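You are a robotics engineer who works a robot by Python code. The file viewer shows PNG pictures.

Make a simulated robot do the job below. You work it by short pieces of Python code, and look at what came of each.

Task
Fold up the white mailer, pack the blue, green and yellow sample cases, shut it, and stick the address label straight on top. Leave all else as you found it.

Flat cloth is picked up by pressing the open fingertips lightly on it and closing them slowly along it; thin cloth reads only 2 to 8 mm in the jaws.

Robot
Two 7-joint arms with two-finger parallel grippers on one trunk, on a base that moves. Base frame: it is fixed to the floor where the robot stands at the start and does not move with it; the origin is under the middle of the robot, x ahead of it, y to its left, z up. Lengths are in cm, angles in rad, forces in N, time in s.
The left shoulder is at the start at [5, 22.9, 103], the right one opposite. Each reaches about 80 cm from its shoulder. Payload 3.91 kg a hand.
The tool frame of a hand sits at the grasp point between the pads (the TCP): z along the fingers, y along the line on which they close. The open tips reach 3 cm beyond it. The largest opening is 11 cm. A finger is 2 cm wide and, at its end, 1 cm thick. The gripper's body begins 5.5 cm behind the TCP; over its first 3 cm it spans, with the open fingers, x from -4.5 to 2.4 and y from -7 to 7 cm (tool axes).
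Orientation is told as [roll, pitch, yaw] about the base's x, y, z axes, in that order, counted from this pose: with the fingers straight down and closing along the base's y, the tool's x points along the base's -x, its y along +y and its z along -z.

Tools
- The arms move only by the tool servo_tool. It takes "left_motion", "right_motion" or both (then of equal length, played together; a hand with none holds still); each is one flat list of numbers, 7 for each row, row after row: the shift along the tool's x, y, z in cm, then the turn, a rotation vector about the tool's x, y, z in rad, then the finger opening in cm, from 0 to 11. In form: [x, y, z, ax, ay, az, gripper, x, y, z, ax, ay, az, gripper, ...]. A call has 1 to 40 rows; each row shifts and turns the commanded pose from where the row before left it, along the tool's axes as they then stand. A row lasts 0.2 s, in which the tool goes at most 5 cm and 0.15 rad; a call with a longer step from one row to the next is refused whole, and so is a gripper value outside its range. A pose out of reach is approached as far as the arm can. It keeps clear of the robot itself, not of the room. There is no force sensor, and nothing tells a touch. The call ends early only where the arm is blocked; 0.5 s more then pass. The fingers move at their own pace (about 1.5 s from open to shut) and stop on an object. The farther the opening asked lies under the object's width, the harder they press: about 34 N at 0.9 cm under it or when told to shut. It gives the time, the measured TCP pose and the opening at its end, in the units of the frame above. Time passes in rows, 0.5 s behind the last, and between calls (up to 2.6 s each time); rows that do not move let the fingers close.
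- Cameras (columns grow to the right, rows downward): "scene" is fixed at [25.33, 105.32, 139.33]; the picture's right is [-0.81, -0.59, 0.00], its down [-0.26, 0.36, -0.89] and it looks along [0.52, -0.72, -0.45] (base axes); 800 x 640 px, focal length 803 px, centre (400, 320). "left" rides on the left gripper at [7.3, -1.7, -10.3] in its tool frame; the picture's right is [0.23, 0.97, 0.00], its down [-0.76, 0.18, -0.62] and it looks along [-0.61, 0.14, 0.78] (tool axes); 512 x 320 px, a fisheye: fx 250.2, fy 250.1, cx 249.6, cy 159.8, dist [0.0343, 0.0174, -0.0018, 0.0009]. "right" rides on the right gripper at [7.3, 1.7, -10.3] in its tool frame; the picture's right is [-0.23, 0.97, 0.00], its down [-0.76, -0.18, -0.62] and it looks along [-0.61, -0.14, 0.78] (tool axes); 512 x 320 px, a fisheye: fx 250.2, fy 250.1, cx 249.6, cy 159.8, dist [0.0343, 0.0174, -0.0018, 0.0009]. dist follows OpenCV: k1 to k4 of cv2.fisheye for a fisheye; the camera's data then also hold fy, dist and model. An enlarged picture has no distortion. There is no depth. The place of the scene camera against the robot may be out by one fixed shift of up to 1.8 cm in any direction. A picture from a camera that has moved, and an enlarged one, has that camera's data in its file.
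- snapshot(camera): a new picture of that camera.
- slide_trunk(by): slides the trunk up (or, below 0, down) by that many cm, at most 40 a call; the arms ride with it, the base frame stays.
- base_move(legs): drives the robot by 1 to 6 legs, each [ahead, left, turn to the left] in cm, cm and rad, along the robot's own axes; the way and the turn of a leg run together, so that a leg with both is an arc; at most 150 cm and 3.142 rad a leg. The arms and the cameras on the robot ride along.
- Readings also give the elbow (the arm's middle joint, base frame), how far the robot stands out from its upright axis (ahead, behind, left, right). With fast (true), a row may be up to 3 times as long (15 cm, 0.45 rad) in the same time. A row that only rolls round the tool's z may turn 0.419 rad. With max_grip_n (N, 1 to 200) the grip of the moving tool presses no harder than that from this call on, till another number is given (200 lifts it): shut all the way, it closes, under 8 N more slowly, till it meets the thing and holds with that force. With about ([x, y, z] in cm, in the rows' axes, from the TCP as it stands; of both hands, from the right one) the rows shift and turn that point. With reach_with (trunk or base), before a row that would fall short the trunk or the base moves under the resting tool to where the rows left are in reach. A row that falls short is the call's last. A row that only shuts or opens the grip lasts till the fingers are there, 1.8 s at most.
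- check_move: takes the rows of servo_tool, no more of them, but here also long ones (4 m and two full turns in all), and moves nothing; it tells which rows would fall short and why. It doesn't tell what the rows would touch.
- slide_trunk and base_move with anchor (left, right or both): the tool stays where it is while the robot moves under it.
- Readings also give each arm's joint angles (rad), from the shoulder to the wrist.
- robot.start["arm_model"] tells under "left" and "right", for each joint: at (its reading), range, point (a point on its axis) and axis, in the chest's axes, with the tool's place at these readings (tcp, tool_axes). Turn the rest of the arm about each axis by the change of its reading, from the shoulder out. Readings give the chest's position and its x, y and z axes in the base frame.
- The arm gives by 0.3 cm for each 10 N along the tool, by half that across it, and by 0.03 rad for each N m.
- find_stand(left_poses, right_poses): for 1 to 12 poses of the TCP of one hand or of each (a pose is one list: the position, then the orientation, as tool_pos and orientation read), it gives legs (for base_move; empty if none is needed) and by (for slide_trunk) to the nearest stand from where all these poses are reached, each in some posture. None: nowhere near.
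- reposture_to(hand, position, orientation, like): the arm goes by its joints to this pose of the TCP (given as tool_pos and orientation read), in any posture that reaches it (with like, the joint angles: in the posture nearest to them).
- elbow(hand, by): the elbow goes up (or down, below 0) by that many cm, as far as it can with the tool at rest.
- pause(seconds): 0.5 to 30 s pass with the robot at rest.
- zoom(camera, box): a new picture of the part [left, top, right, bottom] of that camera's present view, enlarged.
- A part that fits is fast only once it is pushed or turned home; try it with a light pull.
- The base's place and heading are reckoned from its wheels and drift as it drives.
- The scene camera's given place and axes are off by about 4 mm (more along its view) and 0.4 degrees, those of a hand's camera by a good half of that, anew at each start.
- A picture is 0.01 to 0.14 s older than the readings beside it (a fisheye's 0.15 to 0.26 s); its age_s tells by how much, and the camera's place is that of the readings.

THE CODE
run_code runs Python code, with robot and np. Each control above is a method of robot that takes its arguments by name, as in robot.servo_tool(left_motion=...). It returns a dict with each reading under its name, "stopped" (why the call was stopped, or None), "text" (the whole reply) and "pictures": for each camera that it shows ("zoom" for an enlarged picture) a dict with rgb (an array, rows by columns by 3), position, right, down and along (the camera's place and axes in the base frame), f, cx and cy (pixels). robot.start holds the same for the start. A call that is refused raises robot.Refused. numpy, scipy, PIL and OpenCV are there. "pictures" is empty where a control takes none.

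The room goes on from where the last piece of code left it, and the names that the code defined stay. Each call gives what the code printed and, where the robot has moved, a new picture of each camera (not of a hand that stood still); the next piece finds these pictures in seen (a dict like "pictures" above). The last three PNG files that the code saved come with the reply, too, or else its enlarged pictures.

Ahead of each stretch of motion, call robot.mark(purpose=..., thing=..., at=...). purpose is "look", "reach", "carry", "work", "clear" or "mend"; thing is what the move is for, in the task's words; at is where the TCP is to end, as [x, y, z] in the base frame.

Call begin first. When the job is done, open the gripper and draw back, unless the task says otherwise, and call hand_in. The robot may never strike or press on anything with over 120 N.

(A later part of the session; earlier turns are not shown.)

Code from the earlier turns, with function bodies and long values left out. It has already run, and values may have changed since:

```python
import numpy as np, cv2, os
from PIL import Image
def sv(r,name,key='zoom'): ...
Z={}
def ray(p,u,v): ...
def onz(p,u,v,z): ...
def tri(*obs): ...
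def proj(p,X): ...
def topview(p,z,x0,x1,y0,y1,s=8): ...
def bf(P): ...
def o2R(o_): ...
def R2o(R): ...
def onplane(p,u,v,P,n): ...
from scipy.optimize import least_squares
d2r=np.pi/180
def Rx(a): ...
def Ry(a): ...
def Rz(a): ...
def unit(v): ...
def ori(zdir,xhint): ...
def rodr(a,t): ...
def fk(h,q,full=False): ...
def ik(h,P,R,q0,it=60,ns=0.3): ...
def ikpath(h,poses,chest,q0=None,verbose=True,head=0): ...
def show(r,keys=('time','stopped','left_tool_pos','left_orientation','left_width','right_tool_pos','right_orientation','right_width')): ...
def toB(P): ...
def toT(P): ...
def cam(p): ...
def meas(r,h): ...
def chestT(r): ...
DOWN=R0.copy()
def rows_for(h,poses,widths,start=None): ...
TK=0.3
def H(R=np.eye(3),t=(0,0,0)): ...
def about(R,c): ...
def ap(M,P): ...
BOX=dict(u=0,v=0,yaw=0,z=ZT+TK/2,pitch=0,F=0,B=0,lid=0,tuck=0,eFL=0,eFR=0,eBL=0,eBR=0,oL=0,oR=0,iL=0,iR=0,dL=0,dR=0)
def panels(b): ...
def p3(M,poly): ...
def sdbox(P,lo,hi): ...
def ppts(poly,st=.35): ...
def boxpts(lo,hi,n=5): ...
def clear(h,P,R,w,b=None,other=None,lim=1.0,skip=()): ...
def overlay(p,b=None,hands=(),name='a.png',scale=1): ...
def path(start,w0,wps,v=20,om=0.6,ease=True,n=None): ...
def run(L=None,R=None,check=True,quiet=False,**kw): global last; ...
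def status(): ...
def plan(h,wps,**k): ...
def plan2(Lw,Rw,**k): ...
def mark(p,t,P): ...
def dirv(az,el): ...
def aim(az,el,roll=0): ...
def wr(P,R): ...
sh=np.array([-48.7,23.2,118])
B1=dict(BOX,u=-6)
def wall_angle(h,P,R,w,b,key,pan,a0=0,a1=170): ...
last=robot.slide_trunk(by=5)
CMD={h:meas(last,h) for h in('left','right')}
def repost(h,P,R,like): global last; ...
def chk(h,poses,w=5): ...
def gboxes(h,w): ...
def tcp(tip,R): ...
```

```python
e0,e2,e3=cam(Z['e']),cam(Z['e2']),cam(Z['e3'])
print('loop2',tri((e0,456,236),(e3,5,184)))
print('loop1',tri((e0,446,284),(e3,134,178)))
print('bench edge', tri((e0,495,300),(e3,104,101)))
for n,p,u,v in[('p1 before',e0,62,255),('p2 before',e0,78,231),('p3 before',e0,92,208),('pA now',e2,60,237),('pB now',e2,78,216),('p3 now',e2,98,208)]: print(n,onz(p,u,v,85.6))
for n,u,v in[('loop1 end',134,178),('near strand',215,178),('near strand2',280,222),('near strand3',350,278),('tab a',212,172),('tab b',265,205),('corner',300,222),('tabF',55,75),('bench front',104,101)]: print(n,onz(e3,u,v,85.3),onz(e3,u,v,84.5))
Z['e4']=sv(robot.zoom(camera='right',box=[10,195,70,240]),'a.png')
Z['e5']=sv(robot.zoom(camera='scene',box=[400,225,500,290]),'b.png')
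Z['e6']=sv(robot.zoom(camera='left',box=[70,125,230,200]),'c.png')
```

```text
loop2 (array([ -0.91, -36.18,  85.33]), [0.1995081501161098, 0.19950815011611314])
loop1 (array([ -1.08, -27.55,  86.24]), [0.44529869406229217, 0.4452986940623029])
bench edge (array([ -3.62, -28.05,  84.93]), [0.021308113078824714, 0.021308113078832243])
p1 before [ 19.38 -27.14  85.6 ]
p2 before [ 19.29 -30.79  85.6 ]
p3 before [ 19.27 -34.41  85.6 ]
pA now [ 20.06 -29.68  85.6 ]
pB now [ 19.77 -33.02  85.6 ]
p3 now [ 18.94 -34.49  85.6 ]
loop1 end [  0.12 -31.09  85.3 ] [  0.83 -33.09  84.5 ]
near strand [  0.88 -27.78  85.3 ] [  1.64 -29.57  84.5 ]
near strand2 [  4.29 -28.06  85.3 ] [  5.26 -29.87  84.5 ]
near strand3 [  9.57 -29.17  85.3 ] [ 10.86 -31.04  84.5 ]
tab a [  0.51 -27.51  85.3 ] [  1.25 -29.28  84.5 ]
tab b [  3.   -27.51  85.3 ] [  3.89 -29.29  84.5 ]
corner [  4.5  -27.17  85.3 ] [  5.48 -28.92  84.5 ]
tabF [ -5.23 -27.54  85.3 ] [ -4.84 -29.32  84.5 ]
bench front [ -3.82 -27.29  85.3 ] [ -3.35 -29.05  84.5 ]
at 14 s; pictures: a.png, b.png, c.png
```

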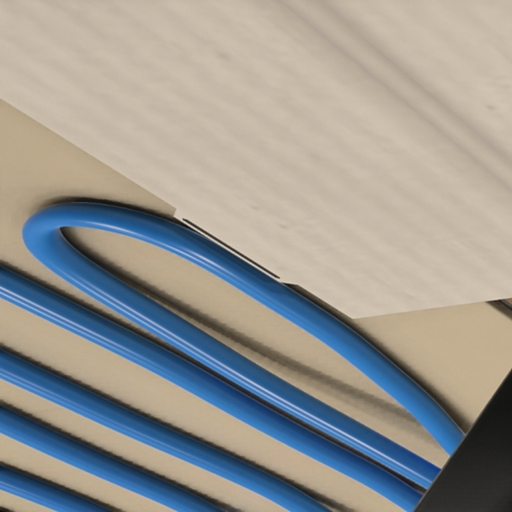

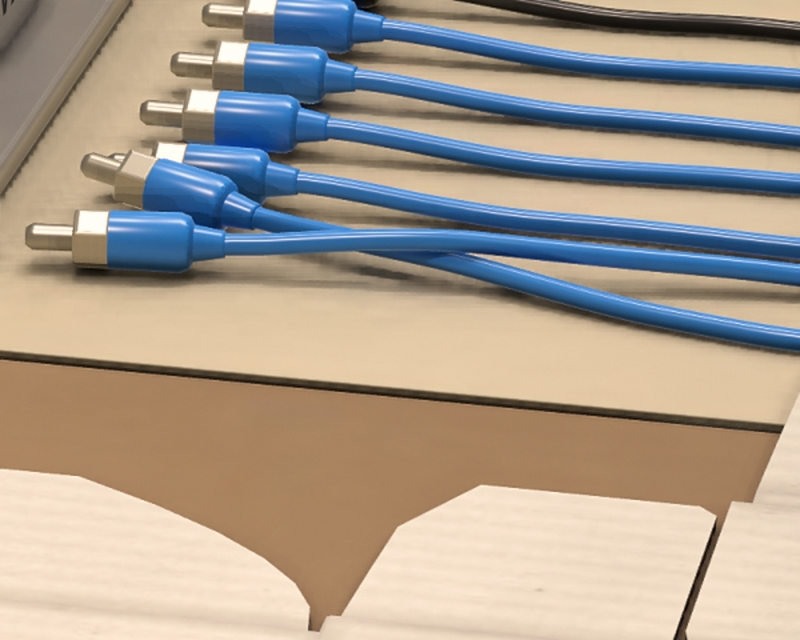

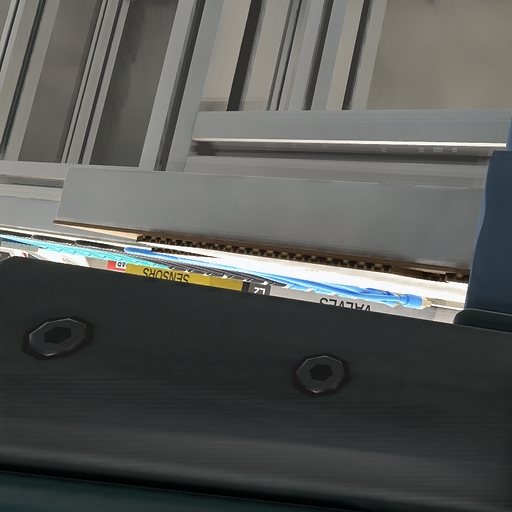

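```python
lc=cam(Z['Lc']);rc=cam(Z['Rc'])
print('red',[onz(lc,u,v,86.8)[:2] for u,v in[(207,112),(328,93),(345,161),(231,177)]])
print('green',[onz(lc,u,v,86.8)[:2] for u,v in[(51,298),(133,263),(175,308)]])
sl=cam(Z['lab'])
print('green scene',[onz(sl,u,v,86.8)[:2] for u,v in[(447,62),(612,26),(702,160)]])
print('red scene',[onz(cam(Z['red']),u,v,86.8)[:2] for u,v in[(187,207),(478,182),(572,475),(253,503)]])
def fitbox(obs,b,keys,show=True):
    """obs: (cam, panel, flat xy, u, v)"""
    def res(x):
        P=panels(dict(b,**dict(zip(keys,x))));out=[]
        for c,n,xy,u,v in obs:
            X=ap(P[n][0],[xy[0],xy[1],xy[2] if len(xy)>2 else TK/2]);o_,d=ray(c,u,v);e=X-o_;out+=list(e-d*(e@d))
        return np.array(out)
    s=least_squares(res,[b[k] for k in keys]);nb=dict(b,**dict(zip(keys,map(float,s.x))))
    if show:print({k:round(nb[k],2) for k in keys},'res',np.linalg.norm(s.fun.reshape(-1,3),axis=1))
    return nb
pr=cam(seen['right'])
BX=fitbox([(pr,'base',(-3.95,-11.2),87.5,128.5),(pr,'base',(-3.95,11.2),425.5,59),(pr,'base',(3.95,11.2),408.5,160),(pr,'base',(-7.65,-11.45),55,86)],BOX,['u','v','yaw'])
```

```text
red [array([ 3.83, 31.15]), array([ 0.55, 39.02]), array([ 5.62, 40.96]), array([ 8.81, 33.11])]
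green [array([23.89, 19.65]), array([18.64, 26.16]), array([22.75, 29.51])]
green scene [array([28.26, 23.84]), array([23.98, 20.52]), array([18.71, 27.28])]
red scene [array([ 8.84, 34.09]), array([ 3.77, 32.05]), array([ 0.6 , 39.92]), array([ 5.71, 41.92])]
{'u': -2.57, 'v': 0.15, 'yaw': 0.01} res [0.08 0.11 0.06 0.21]
at 14 s; pictures: none, as the robot has not moved
```

```python
mark('work','white mailer',[-5.3,1.5,87.55])
r=run(R=plan('right',[(np.array([-4.5,0,87.55]),DOWN,7),(np.array([-4.6,0.7,87.55]),DOWN,7),(np.array([-5.3,1.5,87.55]),DOWN,7)],v=1.8))
def slots(p,b,pan='base'):
    c=cam(p);g=cv2.cvtColor(p['rgb'],cv2.COLOR_RGB2GRAY).astype(float);out=[];M=panels(b)[pan][0]
    for xy in[(-3.95,-11.2),(3.95,-11.2),(-3.95,11.2),(3.95,11.2)]:
        out.append(proj(c,ap(M,[xy[0],xy[1],.15]))[0])
    return np.array(out)
print(slots(r['pictures']['right'],dict(BX,u=BX['u']-.8,v=BX['v']+1.5)))
overlay(robot.zoom(camera='scene',box=[380,200,760,500])['pictures']['zoom'],dict(BX,u=BX['u']-.8,v=BX['v']+1.5),[],'a.png')
```

```text
left T [-23.73   8.64  84.03] dev [ 0.03 -0.09 -0.13] [0.001, -0.003, 0.003] w 0.0 q [0.332, 0.887, -1.297, 2.419, -0.07, -1.082, 0.935]
right T [-5.21  1.57 88.4 ] dev [0.09 0.07 0.85] [0.0, -0.005, 0.001] w 6.99 q [1.511, 0.115, -1.834, 1.304, -1.564, 1.293, -1.951]
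t 15.8 chest (array([-53.6 ,   0.29, 117.79]), np.float64(-0.255716446489469))
Traceback (most recent call last):
  File "code31", line 8, in <module>
    print(slots(r['pictures']['right'],dict(BX,u=BX['u']-.8,v=BX['v']+1.5)))
                ~~~~~~~~~~~~~^^^^^^^^^
KeyError: 'right'
at 16 s; pictures: scene, right
```

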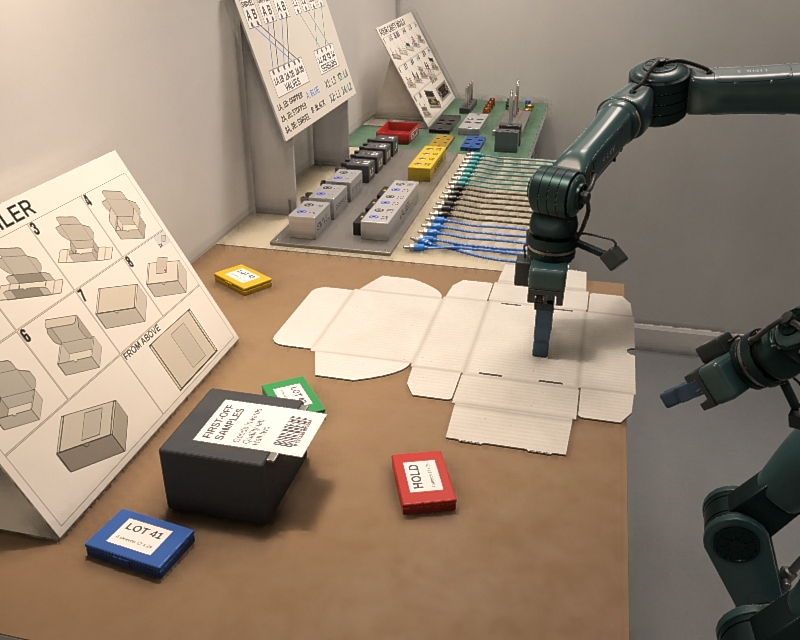

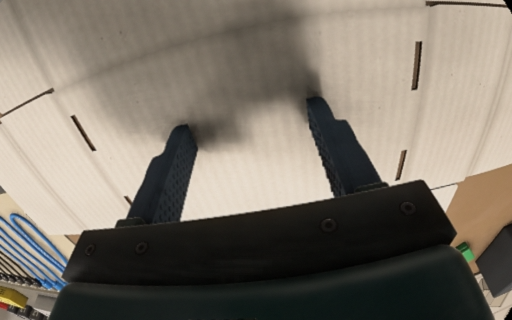

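```python
pr=cam(seen['right'])
BX2=fitbox([(pr,'base',(-3.95,-11.2),83.5,132.5),(pr,'base',(-3.95,11.2),417,65.5),(pr,'base',(3.95,11.2),402,165),(pr,'base',(-7.65,-11.45),52,91),(pr,'base',(-7.65,11.45),427,3)],BOX,['u','v','yaw','z'])
BX2=fitbox([(pr,'base',(-3.95,-11.2),83.5,132.5),(pr,'base',(-3.95,11.2),417,65.5),(pr,'base',(3.95,11.2),402,165),(pr,'base',(-7.65,-11.45),52,91),(pr,'base',(-7.65,11.45),427,3)],BOX,['u','v','yaw'])
overlay(robot.zoom(camera='scene',box=[380,200,760,500])['pictures']['zoom'],BX2,[('right',*meas(last,'right'),7)],'a.png')
Z['e4']=sv(robot.zoom(camera='right',box=[0,190,80,250]),'b.png')
Z['e6']=sv(robot.zoom(camera='left',box=[180,140,380,215]),'c.png')
```

```text
{'u': -3.21, 'v': 1.07, 'yaw': -0.68, 'z': 85.25} res [0.13 0.07 0.02 0.13 0.09]
{'u': -3.19, 'v': 1.07, 'yaw': -0.7} res [0.06 0.02 0.06 0.21 0.14]
at 16 s; pictures: a.png, b.png, c.png
```

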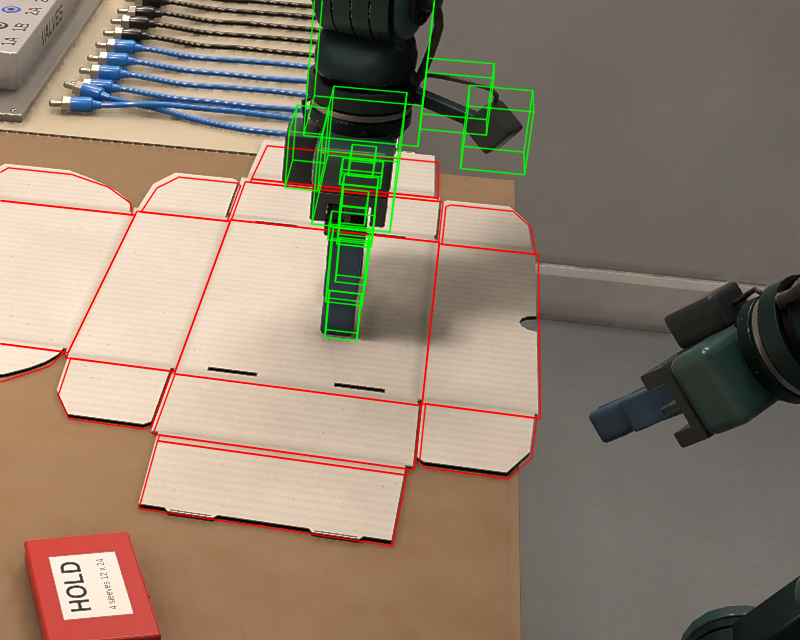

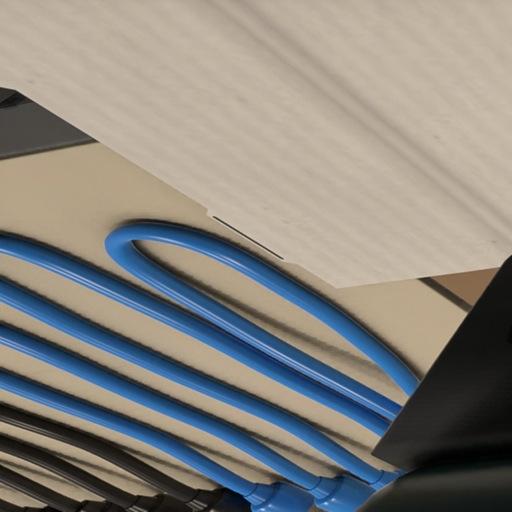

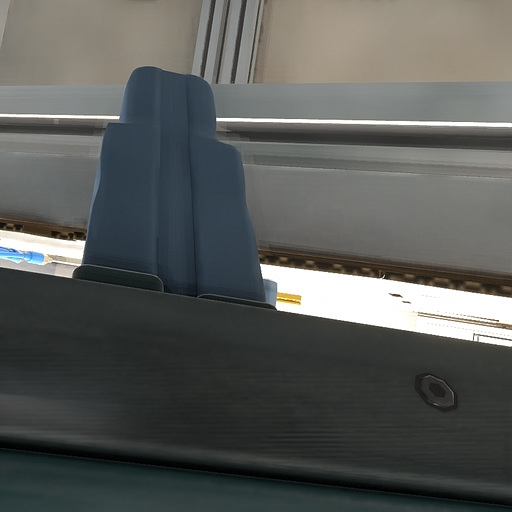

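```python
mark('work','white mailer',[-4.3,1.5,87.6])
p1=plan('right',[(np.array([-5.0,1.5,88.9]),DOWN,7),(np.array([-2.2,1.3,89.3]),DOWN,7),(np.array([0.4,1.1,88.8]),DOWN,7),(np.array([0.5,1.1,87.6]),DOWN,7)],v=7)
p2=path(p1[0][-1],7,[(np.array([-4.2,1.3,87.6]),DOWN,7)],v=2.5)
r=run(R=(p1[0]+p2[0],p1[1]+p2[1]))
overlay(robot.zoom(camera='scene',box=[380,200,760,500])['pictures']['zoom'],dict(BX2,u=-6.4),[],'a.png')
```

```text
left T [-23.73   8.65  84.03] dev [ 0.04 -0.08 -0.13] [0.0, -0.001, 0.003] w 0.0 q [0.332, 0.887, -1.297, 2.419, -0.07, -1.082, 0.935]
right T [-3.82  1.41 88.23] dev [0.38 0.11 0.63] [0.0, -0.007, 0.001] w 6.97 q [1.501, 0.101, -1.822, 1.241, -1.56, 1.3, -2.0]
t 20.0 chest (array([-53.6 ,   0.3 , 117.79]), np.float64(-0.255716446489469))
at 20 s; pictures: scene, right, a.png
```

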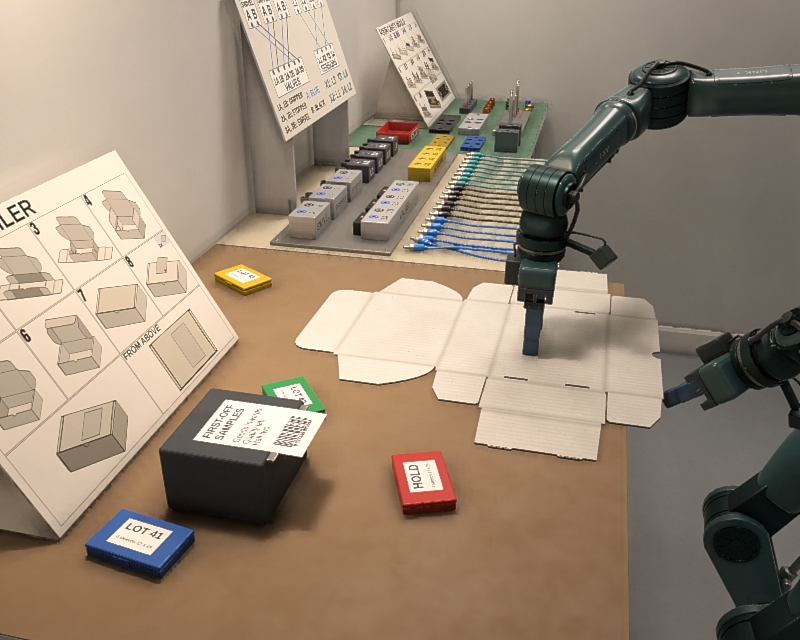

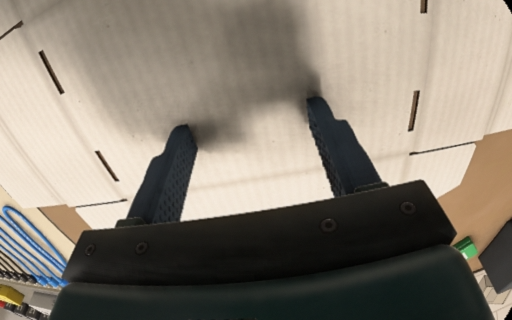

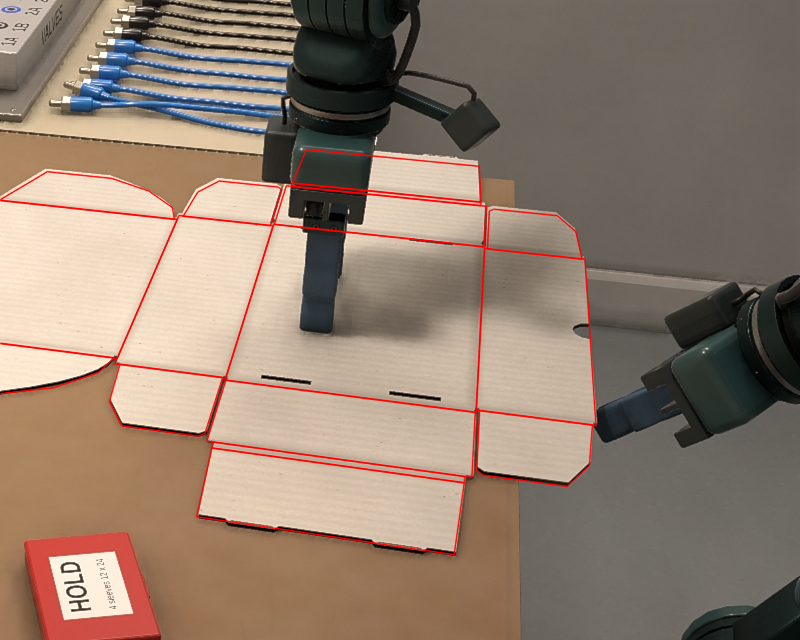

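```python
pr=cam(seen['right'])
BX=fitbox([(pr,'base',(-3.95,-11.2),51.5,72.5),(pr,'base',(3.95,-11.2),106.5,166),(pr,'base',(3.95,11.2),413.5,110),(pr,'base',(-7.65,-11.45),21,23),(pr,'base',(7.65,11.45),410,153.5),(pr,'base',(7.65,-11.45),127,200)],BOX,['u','v','yaw'])
cu=BX['u']-7.65+0.08
def scoopP(ph,rr,el,vv=7.5):
    R_=aim(-35,el);return tcp([cu-rr*np.cos(ph*d2r),vv,85.15+rr*np.sin(ph*d2r)],R_),R_,0
scoop=[scoopP(*x) for x in[(-30,6.3,45),(-15,5.6,45),(0,5.4,47),(20,5.3,50),(40,5.3,50),(60,5.3,50),(80,5.3,48),(99,5.3,45)]]
an=0
for P,R_,w in scoop:
    an=wall_angle('left',P,R_,0,BX,'F','front',max(an,0)+(10 if an else 0)-5*(an>0));print(an,clear('left',P,R_,0,dict(BX,F=an),('right',*CMD['right'],7),lim=1.0)[:3])
mark('work','white mailer front wall',scoop[-1][0])
r=run(L=plan('left',scoop,v=6))
overlay(robot.zoom(camera='scene',box=[480,260,720,460])['pictures']['zoom'],dict(BX,F=110),[],'a.png')
```

```text
{'u': -6.44, 'v': 1.14, 'yaw': -0.68} res [0.05 0.03 0.03 0.19 0.18 0.13]
12.0 [(0.01, 'fin+', 'front'), (0.69, 'fin-', 'front')]
24.0 [(0.11, 'fin+', 'front'), (0.8, 'fin-', 'front')]
33.0 [(0.07, 'fin+', 'front'), (0.67, 'tip+', 'front'), (0.78, 'fin-', 'front')]
46.0 [(0.03, 'fin+', 'front'), (0.39, 'tip+', 'front'), (0.83, 'fin-', 'front')]
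57.0 [(0.01, 'tip+', 'front'), (0.34, 'fin+', 'front'), (0.49, 'tip-', 'front')]
76.0 [(0.01, 'tip+', 'front'), (0.52, 'tip-', 'front')]
95.0 [(0.08, 'tip+', 'front'), (0.65, 'tip-', 'front')]
110.0 [(0.0, 'tip+', 'front'), (0.57, 'tip-', 'front')]
left T [-15.11   8.52  92.52] dev [-0.2  -0.2   0.01] [-0.005, 0.006, -0.005] w 0.0 q [0.654, 0.838, -1.115, 2.379, 0.443, -1.183, 0.778]
right T [-3.8   1.35 88.29] dev [0.4  0.05 0.69] [0.0, -0.006, 0.001] w 6.98 q [1.497, 0.099, -1.824, 1.239, -1.562, 1.299, -1.998]
t 23.3 chest (array([-53.71,   0.26, 118.  ]), np.float64(-0.255716446489469))
at 23 s; pictures: scene, left, a.png
```

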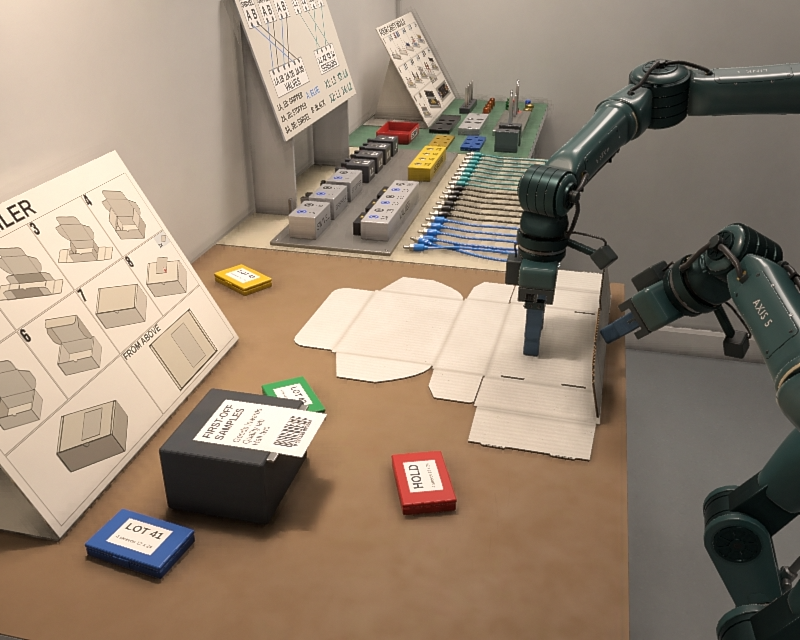

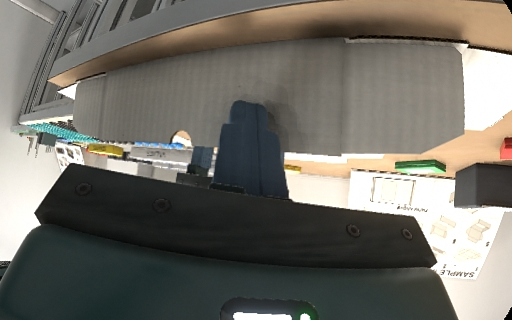

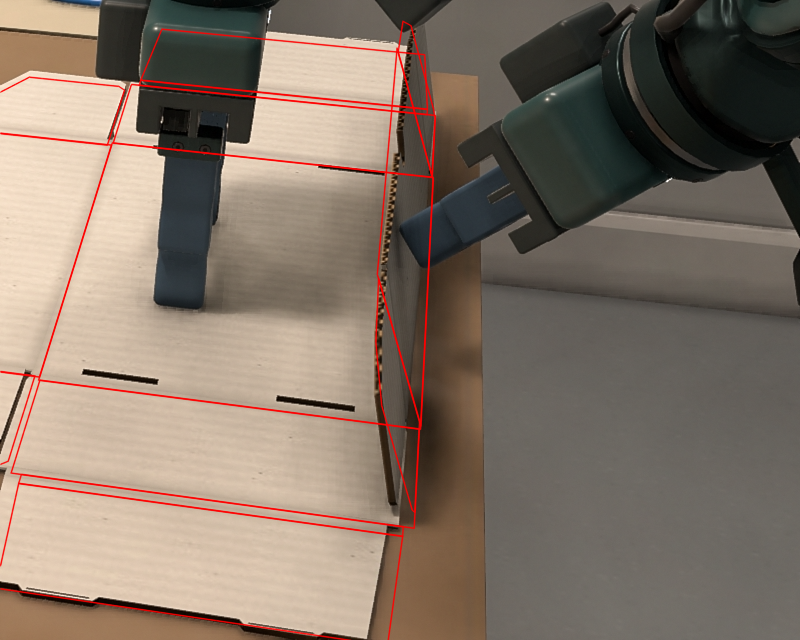

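```python
pl=cam(seen['left']);pr=cam(robot.snapshot(camera='right')['pictures']['right'])
za=robot.zoom(camera='scene',box=[480,260,720,460])['pictures']['zoom'];sc=cam(za)
BX=fitbox([(sc,'base',(3.95,11.2),120,377),(sc,'base',(-3.95,11.2),315.5,403),(sc,'base',(7.65,11.45),27,371),(sc,'base',(7.65,-11.45),110,140),
 (sc,'eFL',(-12.82,18.45,0),392,503),(sc,'front',(-14.62,11.4,0),380,392),(sc,'front',(-14.62,1.2,0),396,155)],dict(BX,F=100),['u','v','yaw','F'])
cu=BX['u']-7.65+0.08
mark('work','white mailer front wall',scoopP(45,5.3,50)[0])
r=run(L=plan('left',[scoopP(72,5.4,48),scoopP(45,5.5,50)],v=6))
overlay(robot.zoom(camera='scene',box=[480,260,720,460])['pictures']['zoom'],dict(BX,F=75),[],'a.png')
```

```text
{'u': -6.65, 'v': 3.53, 'yaw': -2.56, 'F': 107.4} res [1.32 1.43 1.15 1.1  2.35 3.37 1.36]
left T [-19.72   8.48  91.48] dev [-0.03 -0.12  0.14] [0.001, -0.002, 0.001] w 0.0 q [0.618, 0.829, -1.178, 2.48, 0.389, -1.325, 0.841]
right T [-3.8   1.35 88.29] dev [0.4  0.05 0.69] [0.0, -0.006, 0.001] w 6.98 q [1.497, 0.099, -1.824, 1.239, -1.562, 1.299, -1.998]
t 25.1 chest (array([-53.7 ,   0.26, 117.97]), np.float64(-0.255716446489469))
at 25 s; pictures: scene, left, a.png
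```

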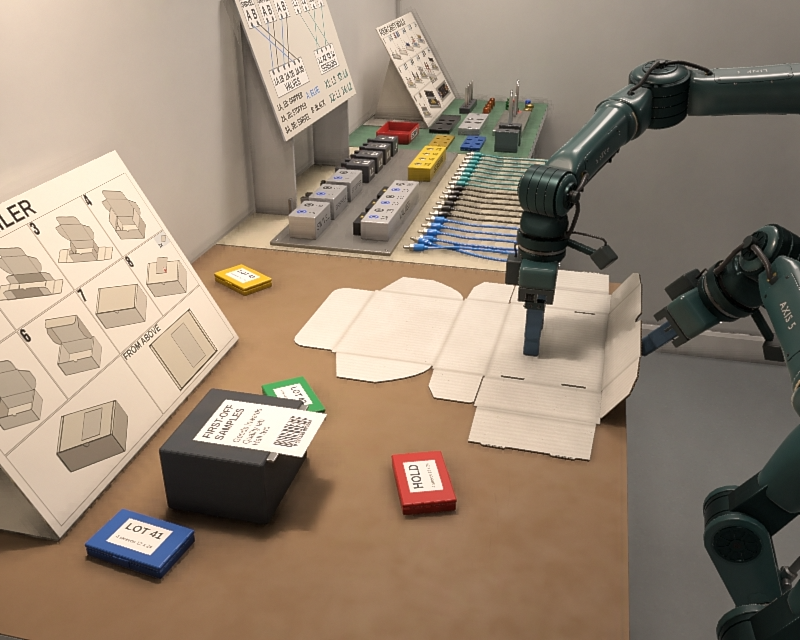

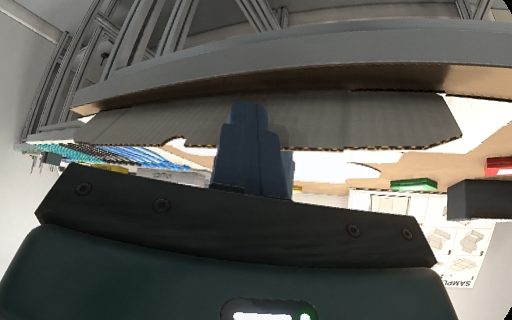

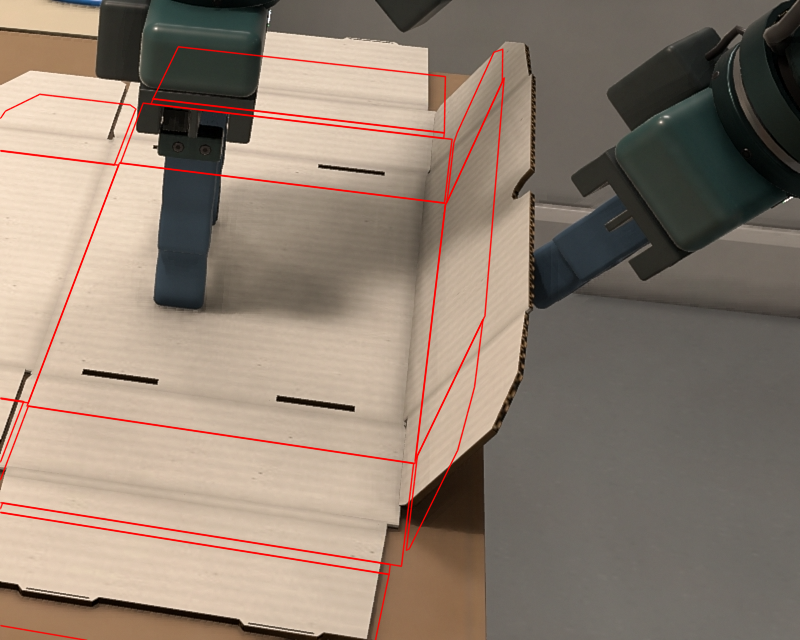

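```python
zb=robot.zoom(camera='scene',box=[480,260,720,460])['pictures']['zoom'];sc2=cam(zb)
bobs=[(sc,'base',(3.95,11.2),120,377),(sc,'base',(-3.95,11.2),315.5,403),(sc,'base',(7.65,11.45),27,371),(sc,'base',(7.65,-11.45),110,140),(sc,'base',(-3.95,-11.2),351,169),(sc,'iL',(-6.9,26.5),368,637)]
BX=fitbox(bobs,dict(BOX,u=-6),['u','v','yaw'])
fitbox([(sc,'eFL',(-12.82,18.45,0),379,395),(sc,'front',(-14.62,1.2,0),396,155)],dict(BX,F=100),['F'])
BX=fitbox([(sc2,'eFL',(-12.82,18.45),493,431),(sc2,'eFL',(-14.1,15.95),518,375),(sc2,'front',(-14.62,1.2),529,195),(sc2,'eFR',(-12.82,-18.45),506,42)],dict(BX,F=60),['F'])
print(clear('left',*meas(last,'left'),0,BX,lim=2))
overlay(zb,BX,[],'a.png')
sv(robot.zoom(camera='left',box=[190,70,330,180]),'b.png');sv(robot.zoom(camera='scene',box=[590,300,700,400]),'c.png');
```

```text
{'u': -6.16, 'v': 0.98, 'yaw': -1.53} res [0.06 0.08 0.11 0.06 0.03 0.03]
{'F': 104.2} res [0.19 0.14]
{'F': 55.19} res [0.02 0.02 0.05 0.11]
[(-0.13, 'tip+', 'front'), (0.32, 'tip-', 'front'), (1.07, 'fin+', 'front'), (1.69, 'fin-', 'front')]
at 25 s; pictures: a.png, b.png, c.png
```

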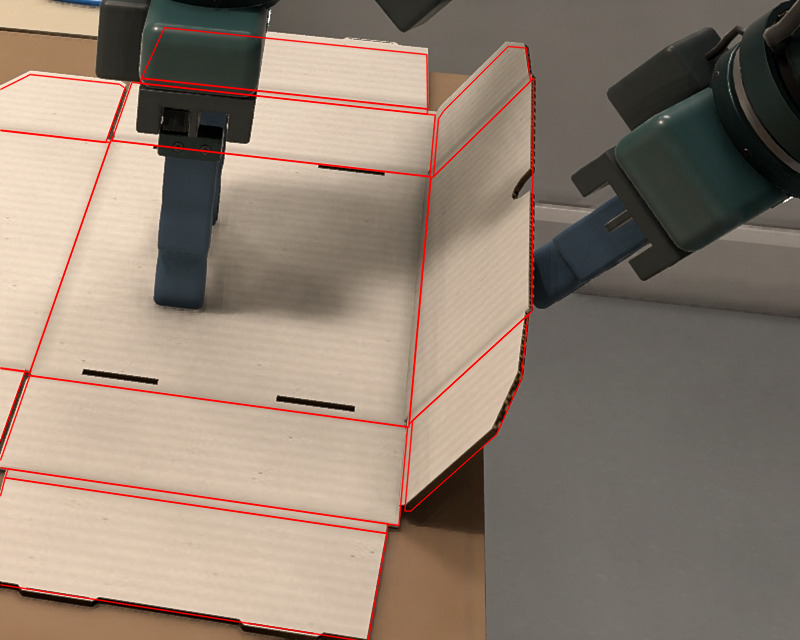

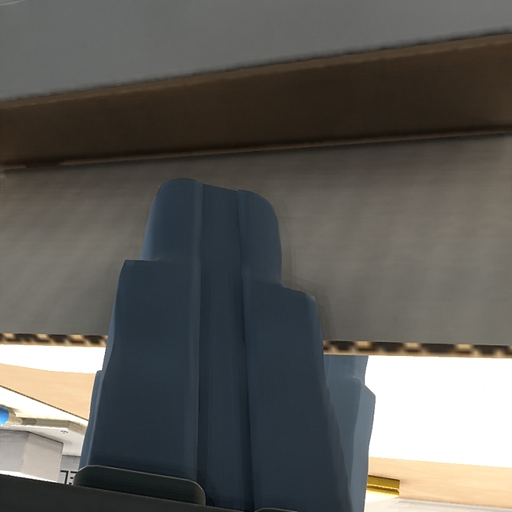

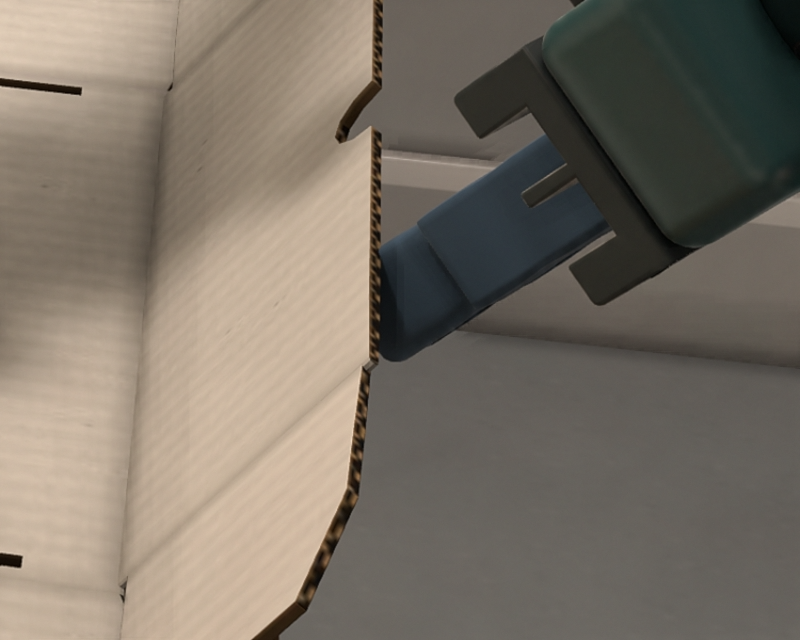

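```python
cu=BX['u']-7.65+0.15
mark('look','white mailer front wall',scoopP(10,5.6,48)[0])
r=run(L=plan('left',[scoopP(28,5.6,50),scoopP(10,5.6,48)],v=5))
zb=robot.zoom(camera='scene',box=[480,260,720,460])['pictures']['zoom']
overlay(zb,dict(BX,F=45),[],'a.png')
```

```text
left T [-20.69   8.56  88.41] dev [ 0.13 -0.09  0.06] [-0.003, 0.002, 0.0] w 0.0 q [0.511, 0.857, -1.229, 2.454, 0.225, -1.216, 0.864]
right T [-3.8   1.35 88.29] dev [0.4  0.05 0.69] [0.0, -0.006, 0.001] w 6.98 q [1.497, 0.099, -1.824, 1.241, -1.562, 1.299, -1.998]
t 26.8 chest (array([-53.7 ,   0.26, 117.97]), np.float64(-0.255716446489469))
at 27 s; pictures: scene, left, a.png
```

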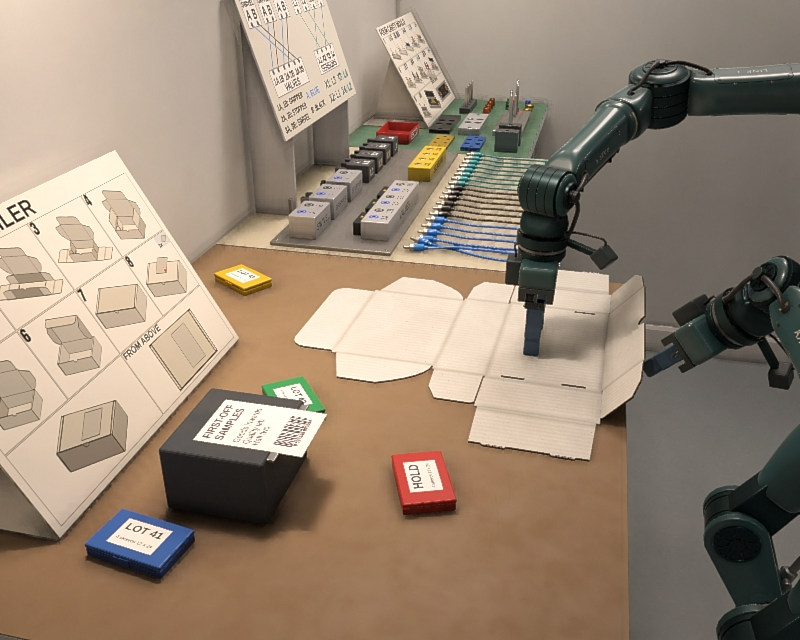

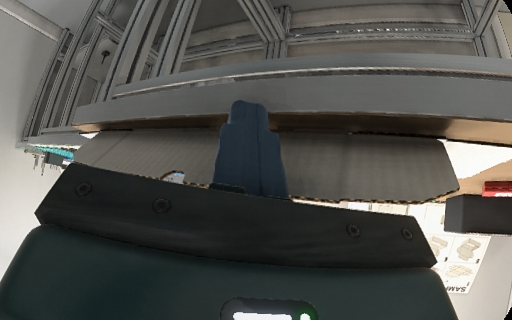

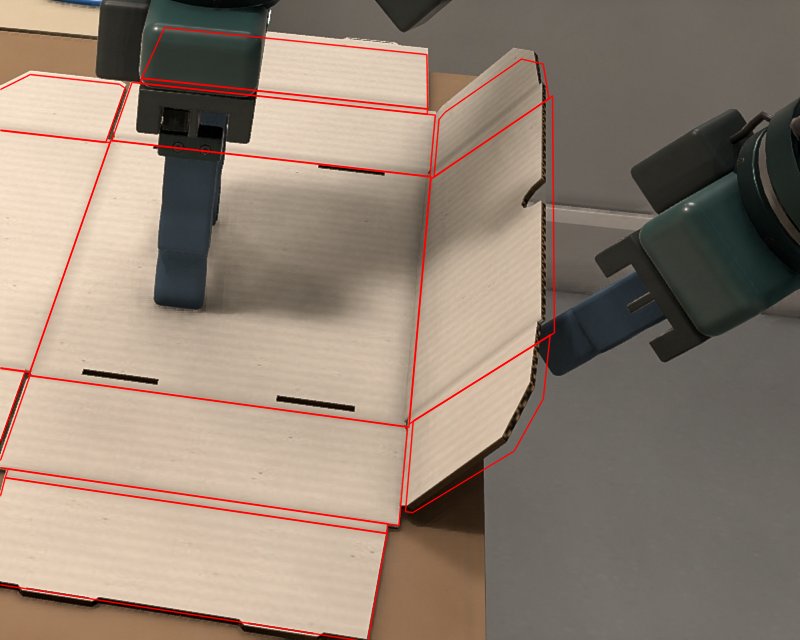

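```python
sc2=cam(zb)
BX=fitbox([(sc2,'eFL',(-12.82,18.45),504,438),(sc2,'eFL',(-14.1,15.95),530,385),(sc2,'front',(-14.62,1.2),541,203),(sc2,'eFR',(-12.82,-18.45),516,47)],dict(BX,F=60),['F'])
print(clear('left',*meas(last,'left'),0,BX,lim=2))
```

```text
{'F': 49.89} res [0.08 0.02 0.02 0.22]
[(1.43, 'fin+', 'front'), (1.8, 'tip+', 'front')]
at 27 s; pictures: none, as the robot has not moved
```

```python
def bT(b,p): return Rz(b['yaw'])@np.array([p[0],p[1],0.])+[b['u'],b['v'],p[2]]
def fP(ph,rr,el,vv=5.0,az=-35):
    R_=aim(az,el);return tcp(bT(BX,[-7.65-rr*np.cos(ph*d2r),vv,85.15+rr*np.sin(ph*d2r)]),R_),R_,0
seq=[fP(*x) for x in[(30,5.7,50,5.8),(55,5.7,50,5.3),(80,5.7,48),(105,5.8,47),(125,5.8,50),(141,5.8,54)]]
an=40
for P,R_,w in seq:
    an=wall_angle('left',P,R_,0,BX,'F','front',an+15);print(an,round(np.linalg.norm(wr(P,R_)-sh),1),clear('left',P,R_,0,dict(BX,F=an),('right',*CMD['right'],7),lim=1.5)[:4])
print(chk('left',plan('left',seq,v=6)[0]))
```

```text
55.0 24.1 [(0.73, 'fin+', 'front'), (0.87, 'tip+', 'front'), (1.34, 'tip-', 'front')]
70.0 24.7 [(0.0, 'tip+', 'front'), (0.5, 'tip-', 'front'), (1.2, 'fin+', 'front')]
94.0 26.0 [(0.07, 'tip+', 'front'), (0.65, 'tip-', 'front')]
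115.0 28.0 [(0.09, 'tip+', 'front'), (0.59, 'tip-', 'front')]
132.0 30.4 [(0.09, 'tip+', 'front'), (0.52, 'tip-', 'front'), (0.66, 'xbox', 'OTHER cam'), (1.14, 'body', 'OTHER cam')]
147.0 32.6 [(0.07, 'tip+', 'front'), (0.23, 'xbox', 'OTHER cam'), (0.33, 'tip-', 'front'), (0.52, 'body', 'OTHER cam')]
every row is in reach
at 27 s; pictures: scene
```

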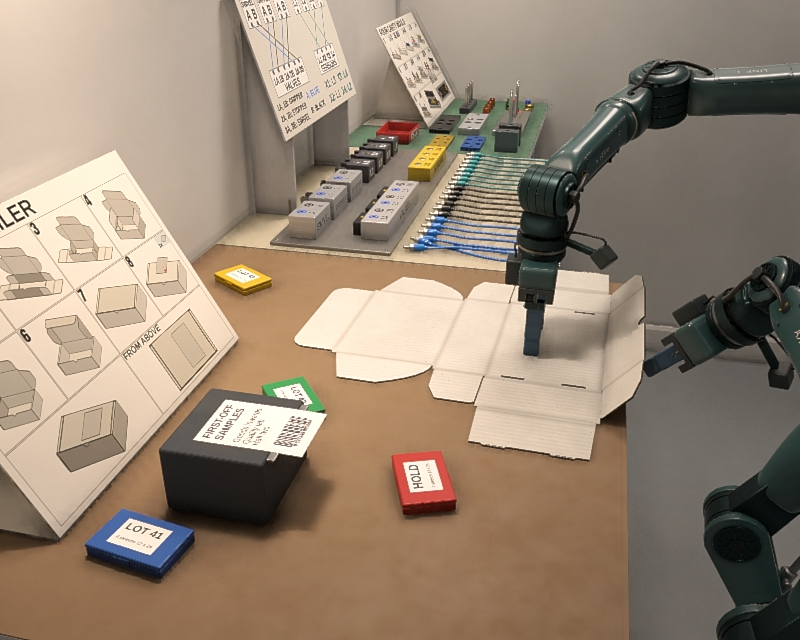

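```python
seq=[fP(*x) for x in[(30,5.7,50,6),(55,5.7,50,6),(80,5.7,48,6,-37),(105,5.8,45,6,-40),(125,5.8,43,6,-42),(142,5.8,43,6,-42)]]
an=40;ok=True
for P,R_,w in seq:
    an=wall_angle('left',P,R_,0,BX,'F','front',an+15);c=clear('left',P,R_,0,dict(BX,F=an),('right',*CMD['right'],7),lim=1.5);print(an,c[:4])
    ok&=all(d>1.2 for d,g,n in c if n!='front')
assert ok
mark('work','white mailer front wall',seq[-1][0])
r=run(L=plan('left',seq,v=7))
za=robot.zoom(camera='scene',box=[480,260,720,460])['pictures']['zoom'];overlay(za,dict(BX,F=an),[],'a.png')
r=run(L=plan('left',[fP(120,5.8,43,6,-42),fP(90,5.8,45,6,-40),fP(60,6.0,50,6,-37)],v=8))
zb=robot.zoom(camera='scene',box=[480,260,720,460])['pictures']['zoom'];overlay(zb,dict(BX,F=90),[],'b.png')
```

```text
55.0 [(0.73, 'fin+', 'front'), (0.87, 'tip+', 'front'), (1.34, 'tip-', 'front')]
70.0 [(0.0, 'tip+', 'front'), (0.5, 'tip-', 'front'), (1.2, 'fin+', 'front')]
94.0 [(0.05, 'tip+', 'front'), (0.67, 'tip-', 'front')]
115.0 [(0.08, 'tip+', 'front'), (0.66, 'tip-', 'front')]
133.0 [(0.07, 'tip+', 'front'), (0.54, 'tip-', 'front')]
151.0 [(0.07, 'tip+', 'front'), (0.36, 'tip-', 'front')]
left T [-11.04   8.5   91.18] dev [-0.33 -0.03  0.41] [-0.007, -0.003, -0.005] w 0.0 q [0.705, 0.855, -1.126, 2.204, 0.583, -0.941, 0.576]
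right T [-3.84  1.34 88.29] dev [0.36 0.04 0.69] [-0.0, -0.008, -0.0] w 6.98 q [1.497, 0.099, -1.824, 1.239, -1.562, 1.299, -1.998]
t 29.6 chest (array([-53.82,   0.24, 117.9 ]), np.float64(-0.255716446489469))
left T [-18.24   8.26  92.69] dev [-0.06 -0.16  0.05] [0.002, -0.001, 0.001] w 0.0 q [0.668, 0.819, -1.136, 2.452, 0.49, -1.321, 0.782]
right T [-3.83  1.35 88.29] dev [0.37 0.05 0.69] [0.0, -0.006, 0.001] w 6.98 q [1.499, 0.101, -1.824, 1.241, -1.56, 1.3, -1.997]
t 32.1 chest (array([-53.67,   0.18, 117.88]), np.float64(-0.255716446489469))
at 32 s; pictures: scene, left, a.png, b.png
```

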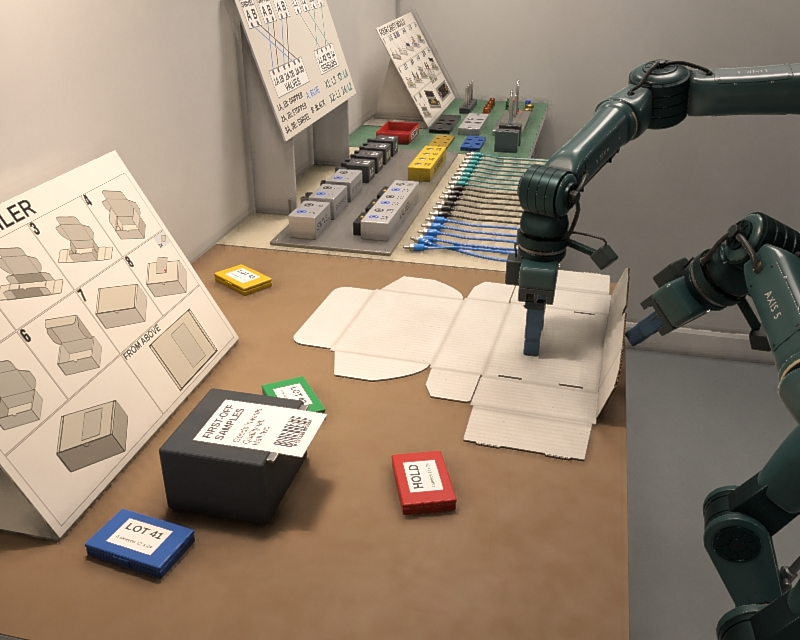

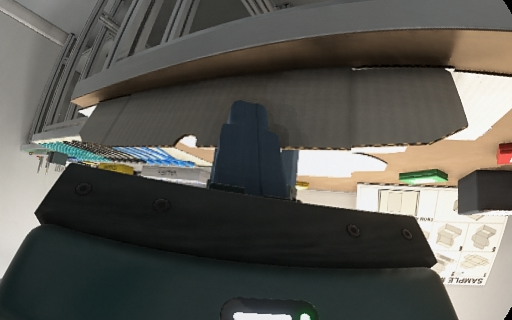

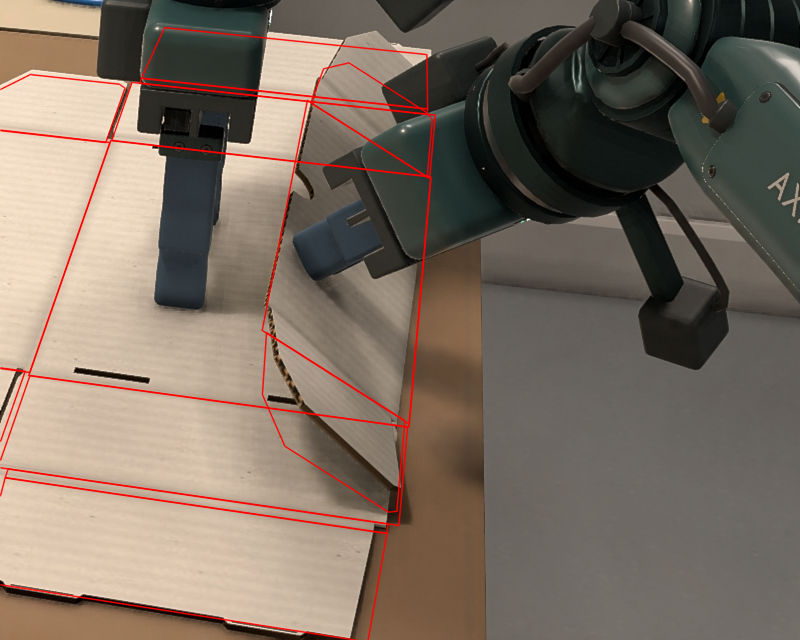

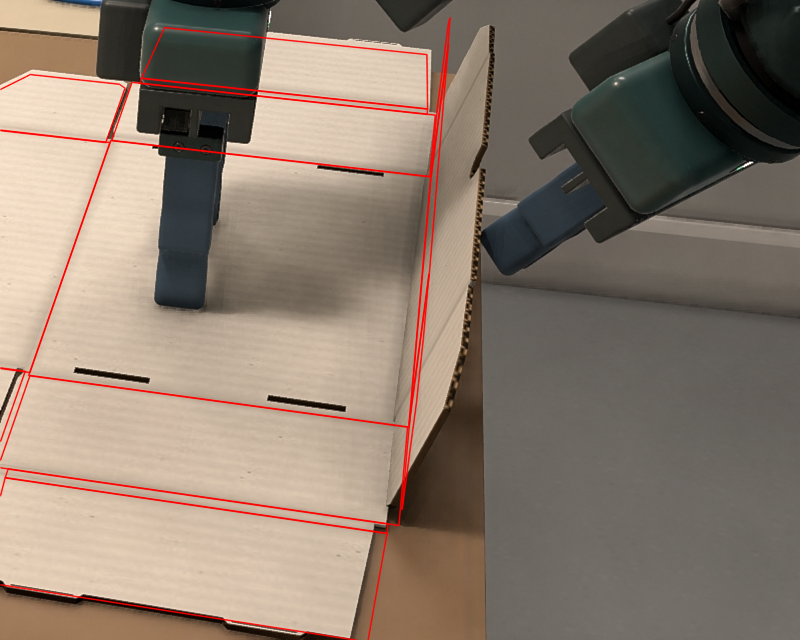

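```python
sa=cam(za);sb=cam(zb)
BX=fitbox([(sb,'base',(3.95,11.2),112,375),(sb,'base',(-3.95,11.2),306.5,403),(sb,'base',(7.65,11.45),19,369),(sb,'base',(7.65,-11.45),110,140),(sb,'base',(-3.95,-11.2),351,170),(sb,'iL',(-6.9,26.5),352,636)],dict(BOX,u=-6),['u','v','yaw'])
fitbox([(sa,'eFL',(-12.82,18.45,0),302,402),(sa,'front',(-14.62,11.4,0),268,300),(sa,'front',(-14.62,1.2,0),291,195),(sa,'eFL',(-8.2,18.45,0),396,489),(sa,'eFR',(-12.82,-18.45,0),346,38)],dict(BX,F=140),['F'])
fitbox([(sa,'eFL',(-12.82,18.45,0),302,402),(sa,'front',(-14.62,11.4,0),268,300),(sa,'front',(-14.62,1.2,0),291,195),(sa,'eFL',(-8.2,18.45,0),396,489),(sa,'eFR',(-12.82,-18.45,0),346,38)],dict(BX,F=140),['F','z'])
BX=fitbox([(sb,'eFL',(-12.82,18.45),444,405),(sb,'eFL',(-14.1,15.95),459,348),(sb,'front',(-14.62,1.2),480,170),(sb,'eFR',(-12.82,-18.45),480,27)],dict(BX,F=70),['F'])
print(clear('left',*meas(last,'left'),0,BX,lim=2))
sv(robot.zoom(camera='left',box=[190,70,330,180]),'b.png');sv(robot.zoom(camera='scene',box=[590,300,680,380]),'c.png');
Image.fromarray(cv2.resize(za['rgb'][250:560,230:450],None,fx=2.5,fy=2.5,interpolation=cv2.INTER_CUBIC)).save('a.png')
```

```text
{'u': -5.99, 'v': 1.01, 'yaw': -2.36} res [0.08 0.07 0.12 0.1  0.05 0.06]
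{'F': 139.01} res [1.03 0.41 0.43 1.04 1.04]
{'F': 145.39, 'z': 86.12} res [0.84 0.17 0.4  0.61 0.6 ]
{'F': 72.86} res [0.25 0.1  0.03 0.17]
[(0.08, 'tip+', 'front'), (0.68, 'tip-', 'front'), (1.76, 'fin+', 'front')]
at 32 s; pictures: b.png, c.png, a.png
```

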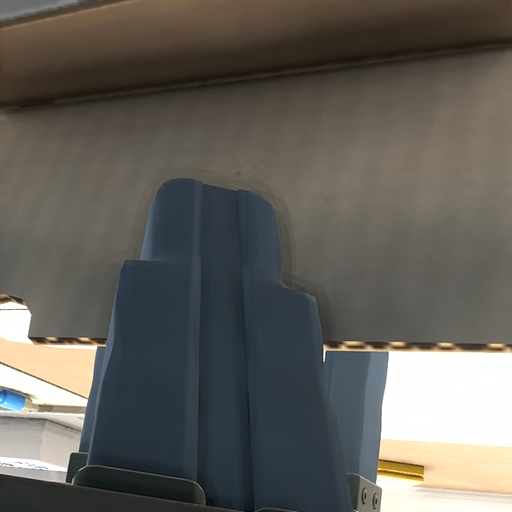

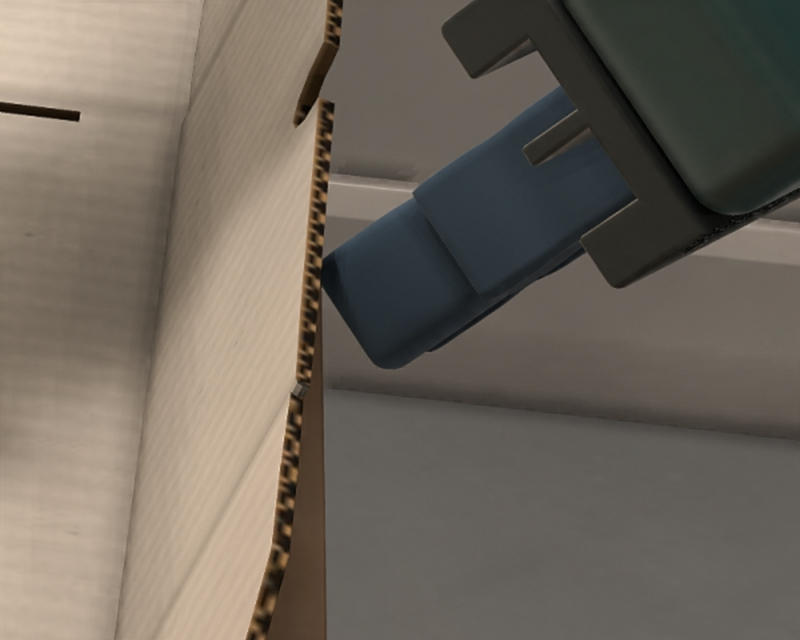

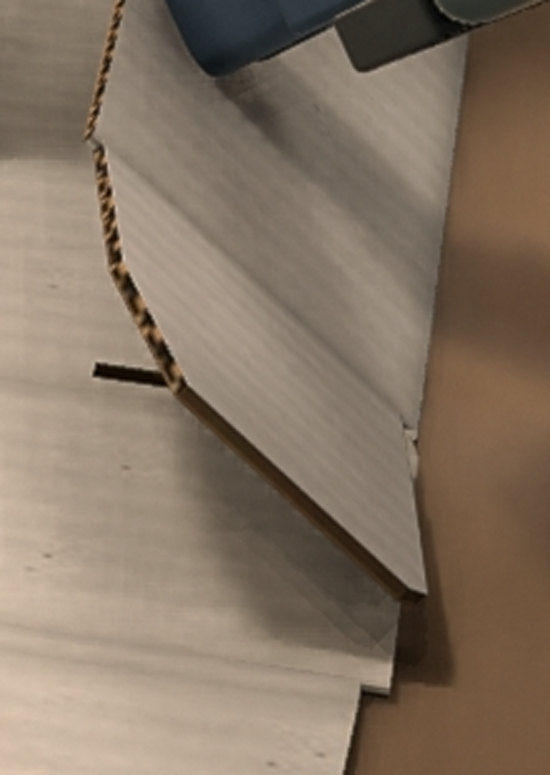

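```python
fitbox([(sa,'eFL',(-12.82,18.45,0),302,402),(sa,'front',(-14.62,11.4,0),268,300),(sa,'front',(-14.62,1.2,0),291,195),(sa,'eFL',(-8.2,18.45,0),396,489),(sa,'eFR',(-12.82,-18.45,0),346,38),(sa,'eFL',(-14.1,15.95,0),277,358)],dict(BX,F=140),['F','eFL','eFR'])
U0=-15.2
def clampR(az): return ori(dirv(az,0),[-1,-1,0])
for az in(-30,-38):
  for vv in(1,5):
    R_=clampR(az)
    seq=[(tcp([U0-11,vv+1.5,87.2],R_),R_,5.5),(tcp([U0-7,vv,87.2],R_),R_,5.5),(tcp([U0-2.4,vv,85.3],R_),R_,1),(tcp([U0-2.4,vv,93],R_),R_,1)]
    print(az,vv,[round(float(np.linalg.norm(wr(*s[:2])-sh)),1) for s in seq],wr(*seq[0][:2]))
    print(chk('left',plan('left',[(CMD['left'][0]+[-3,6,-4],aim(-40,35),3)]+seq,v=15)[0]))
print(last['stands out'],last['left_elbow'])
```

```text
{'F': 141.52, 'eFL': -9.42, 'eFR': 0.81} res [0.42 0.43 0.28 0.16 0.98 0.28]
-30 1 [32.5, 33.6, 36.6, 29.9] [-45.25  13.5   87.2 ]
left hand would fall short: row 15, 16, 17, 18, 19 (row 15: the arm would meet the robot's body; short by 1.0 cm and 0.122 rad; the last pose is in reach with the trunk moved by -5.0 cm; with reach_with the robot looks for a place from which the rows are in reach)
-30 5 [31.5, 32.5, 35.6, 28.7] [-45.25  17.5   87.2 ]
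left hand would fall short: row 15, 16, 17, 18 (row 15: the arm would meet the robot's body; short by 0.7 cm and 0.122 rad; another posture of the arm reaches the last pose; with reach_with the robot looks for a place from which the rows are in reach)
-38 1 [32.0, 33.3, 36.5, 29.8] [-43.54  16.04  87.2 ]
left hand would fall short: row 15, 16, 17 (row 15: the arm would meet the robot's body; short by 1.0 cm and 0.122 rad; another posture of the arm reaches the last pose; with reach_with the robot looks for a place from which the rows are in reach)
-38 5 [31.4, 32.5, 35.8, 28.9] [-43.54  20.04  87.2 ]
left hand would fall short: row 15, 16, 17 (row 15: the arm would meet the robot's body; short by 0.7 cm and 0.122 rad; another posture of the arm reaches the last pose; with reach_with the robot looks for a place from which the rows are in reach)
[54.2, 29.5, 51.1, 30.8] [23.51, 40.85, 100.86]
at 32 s; pictures: scene
```

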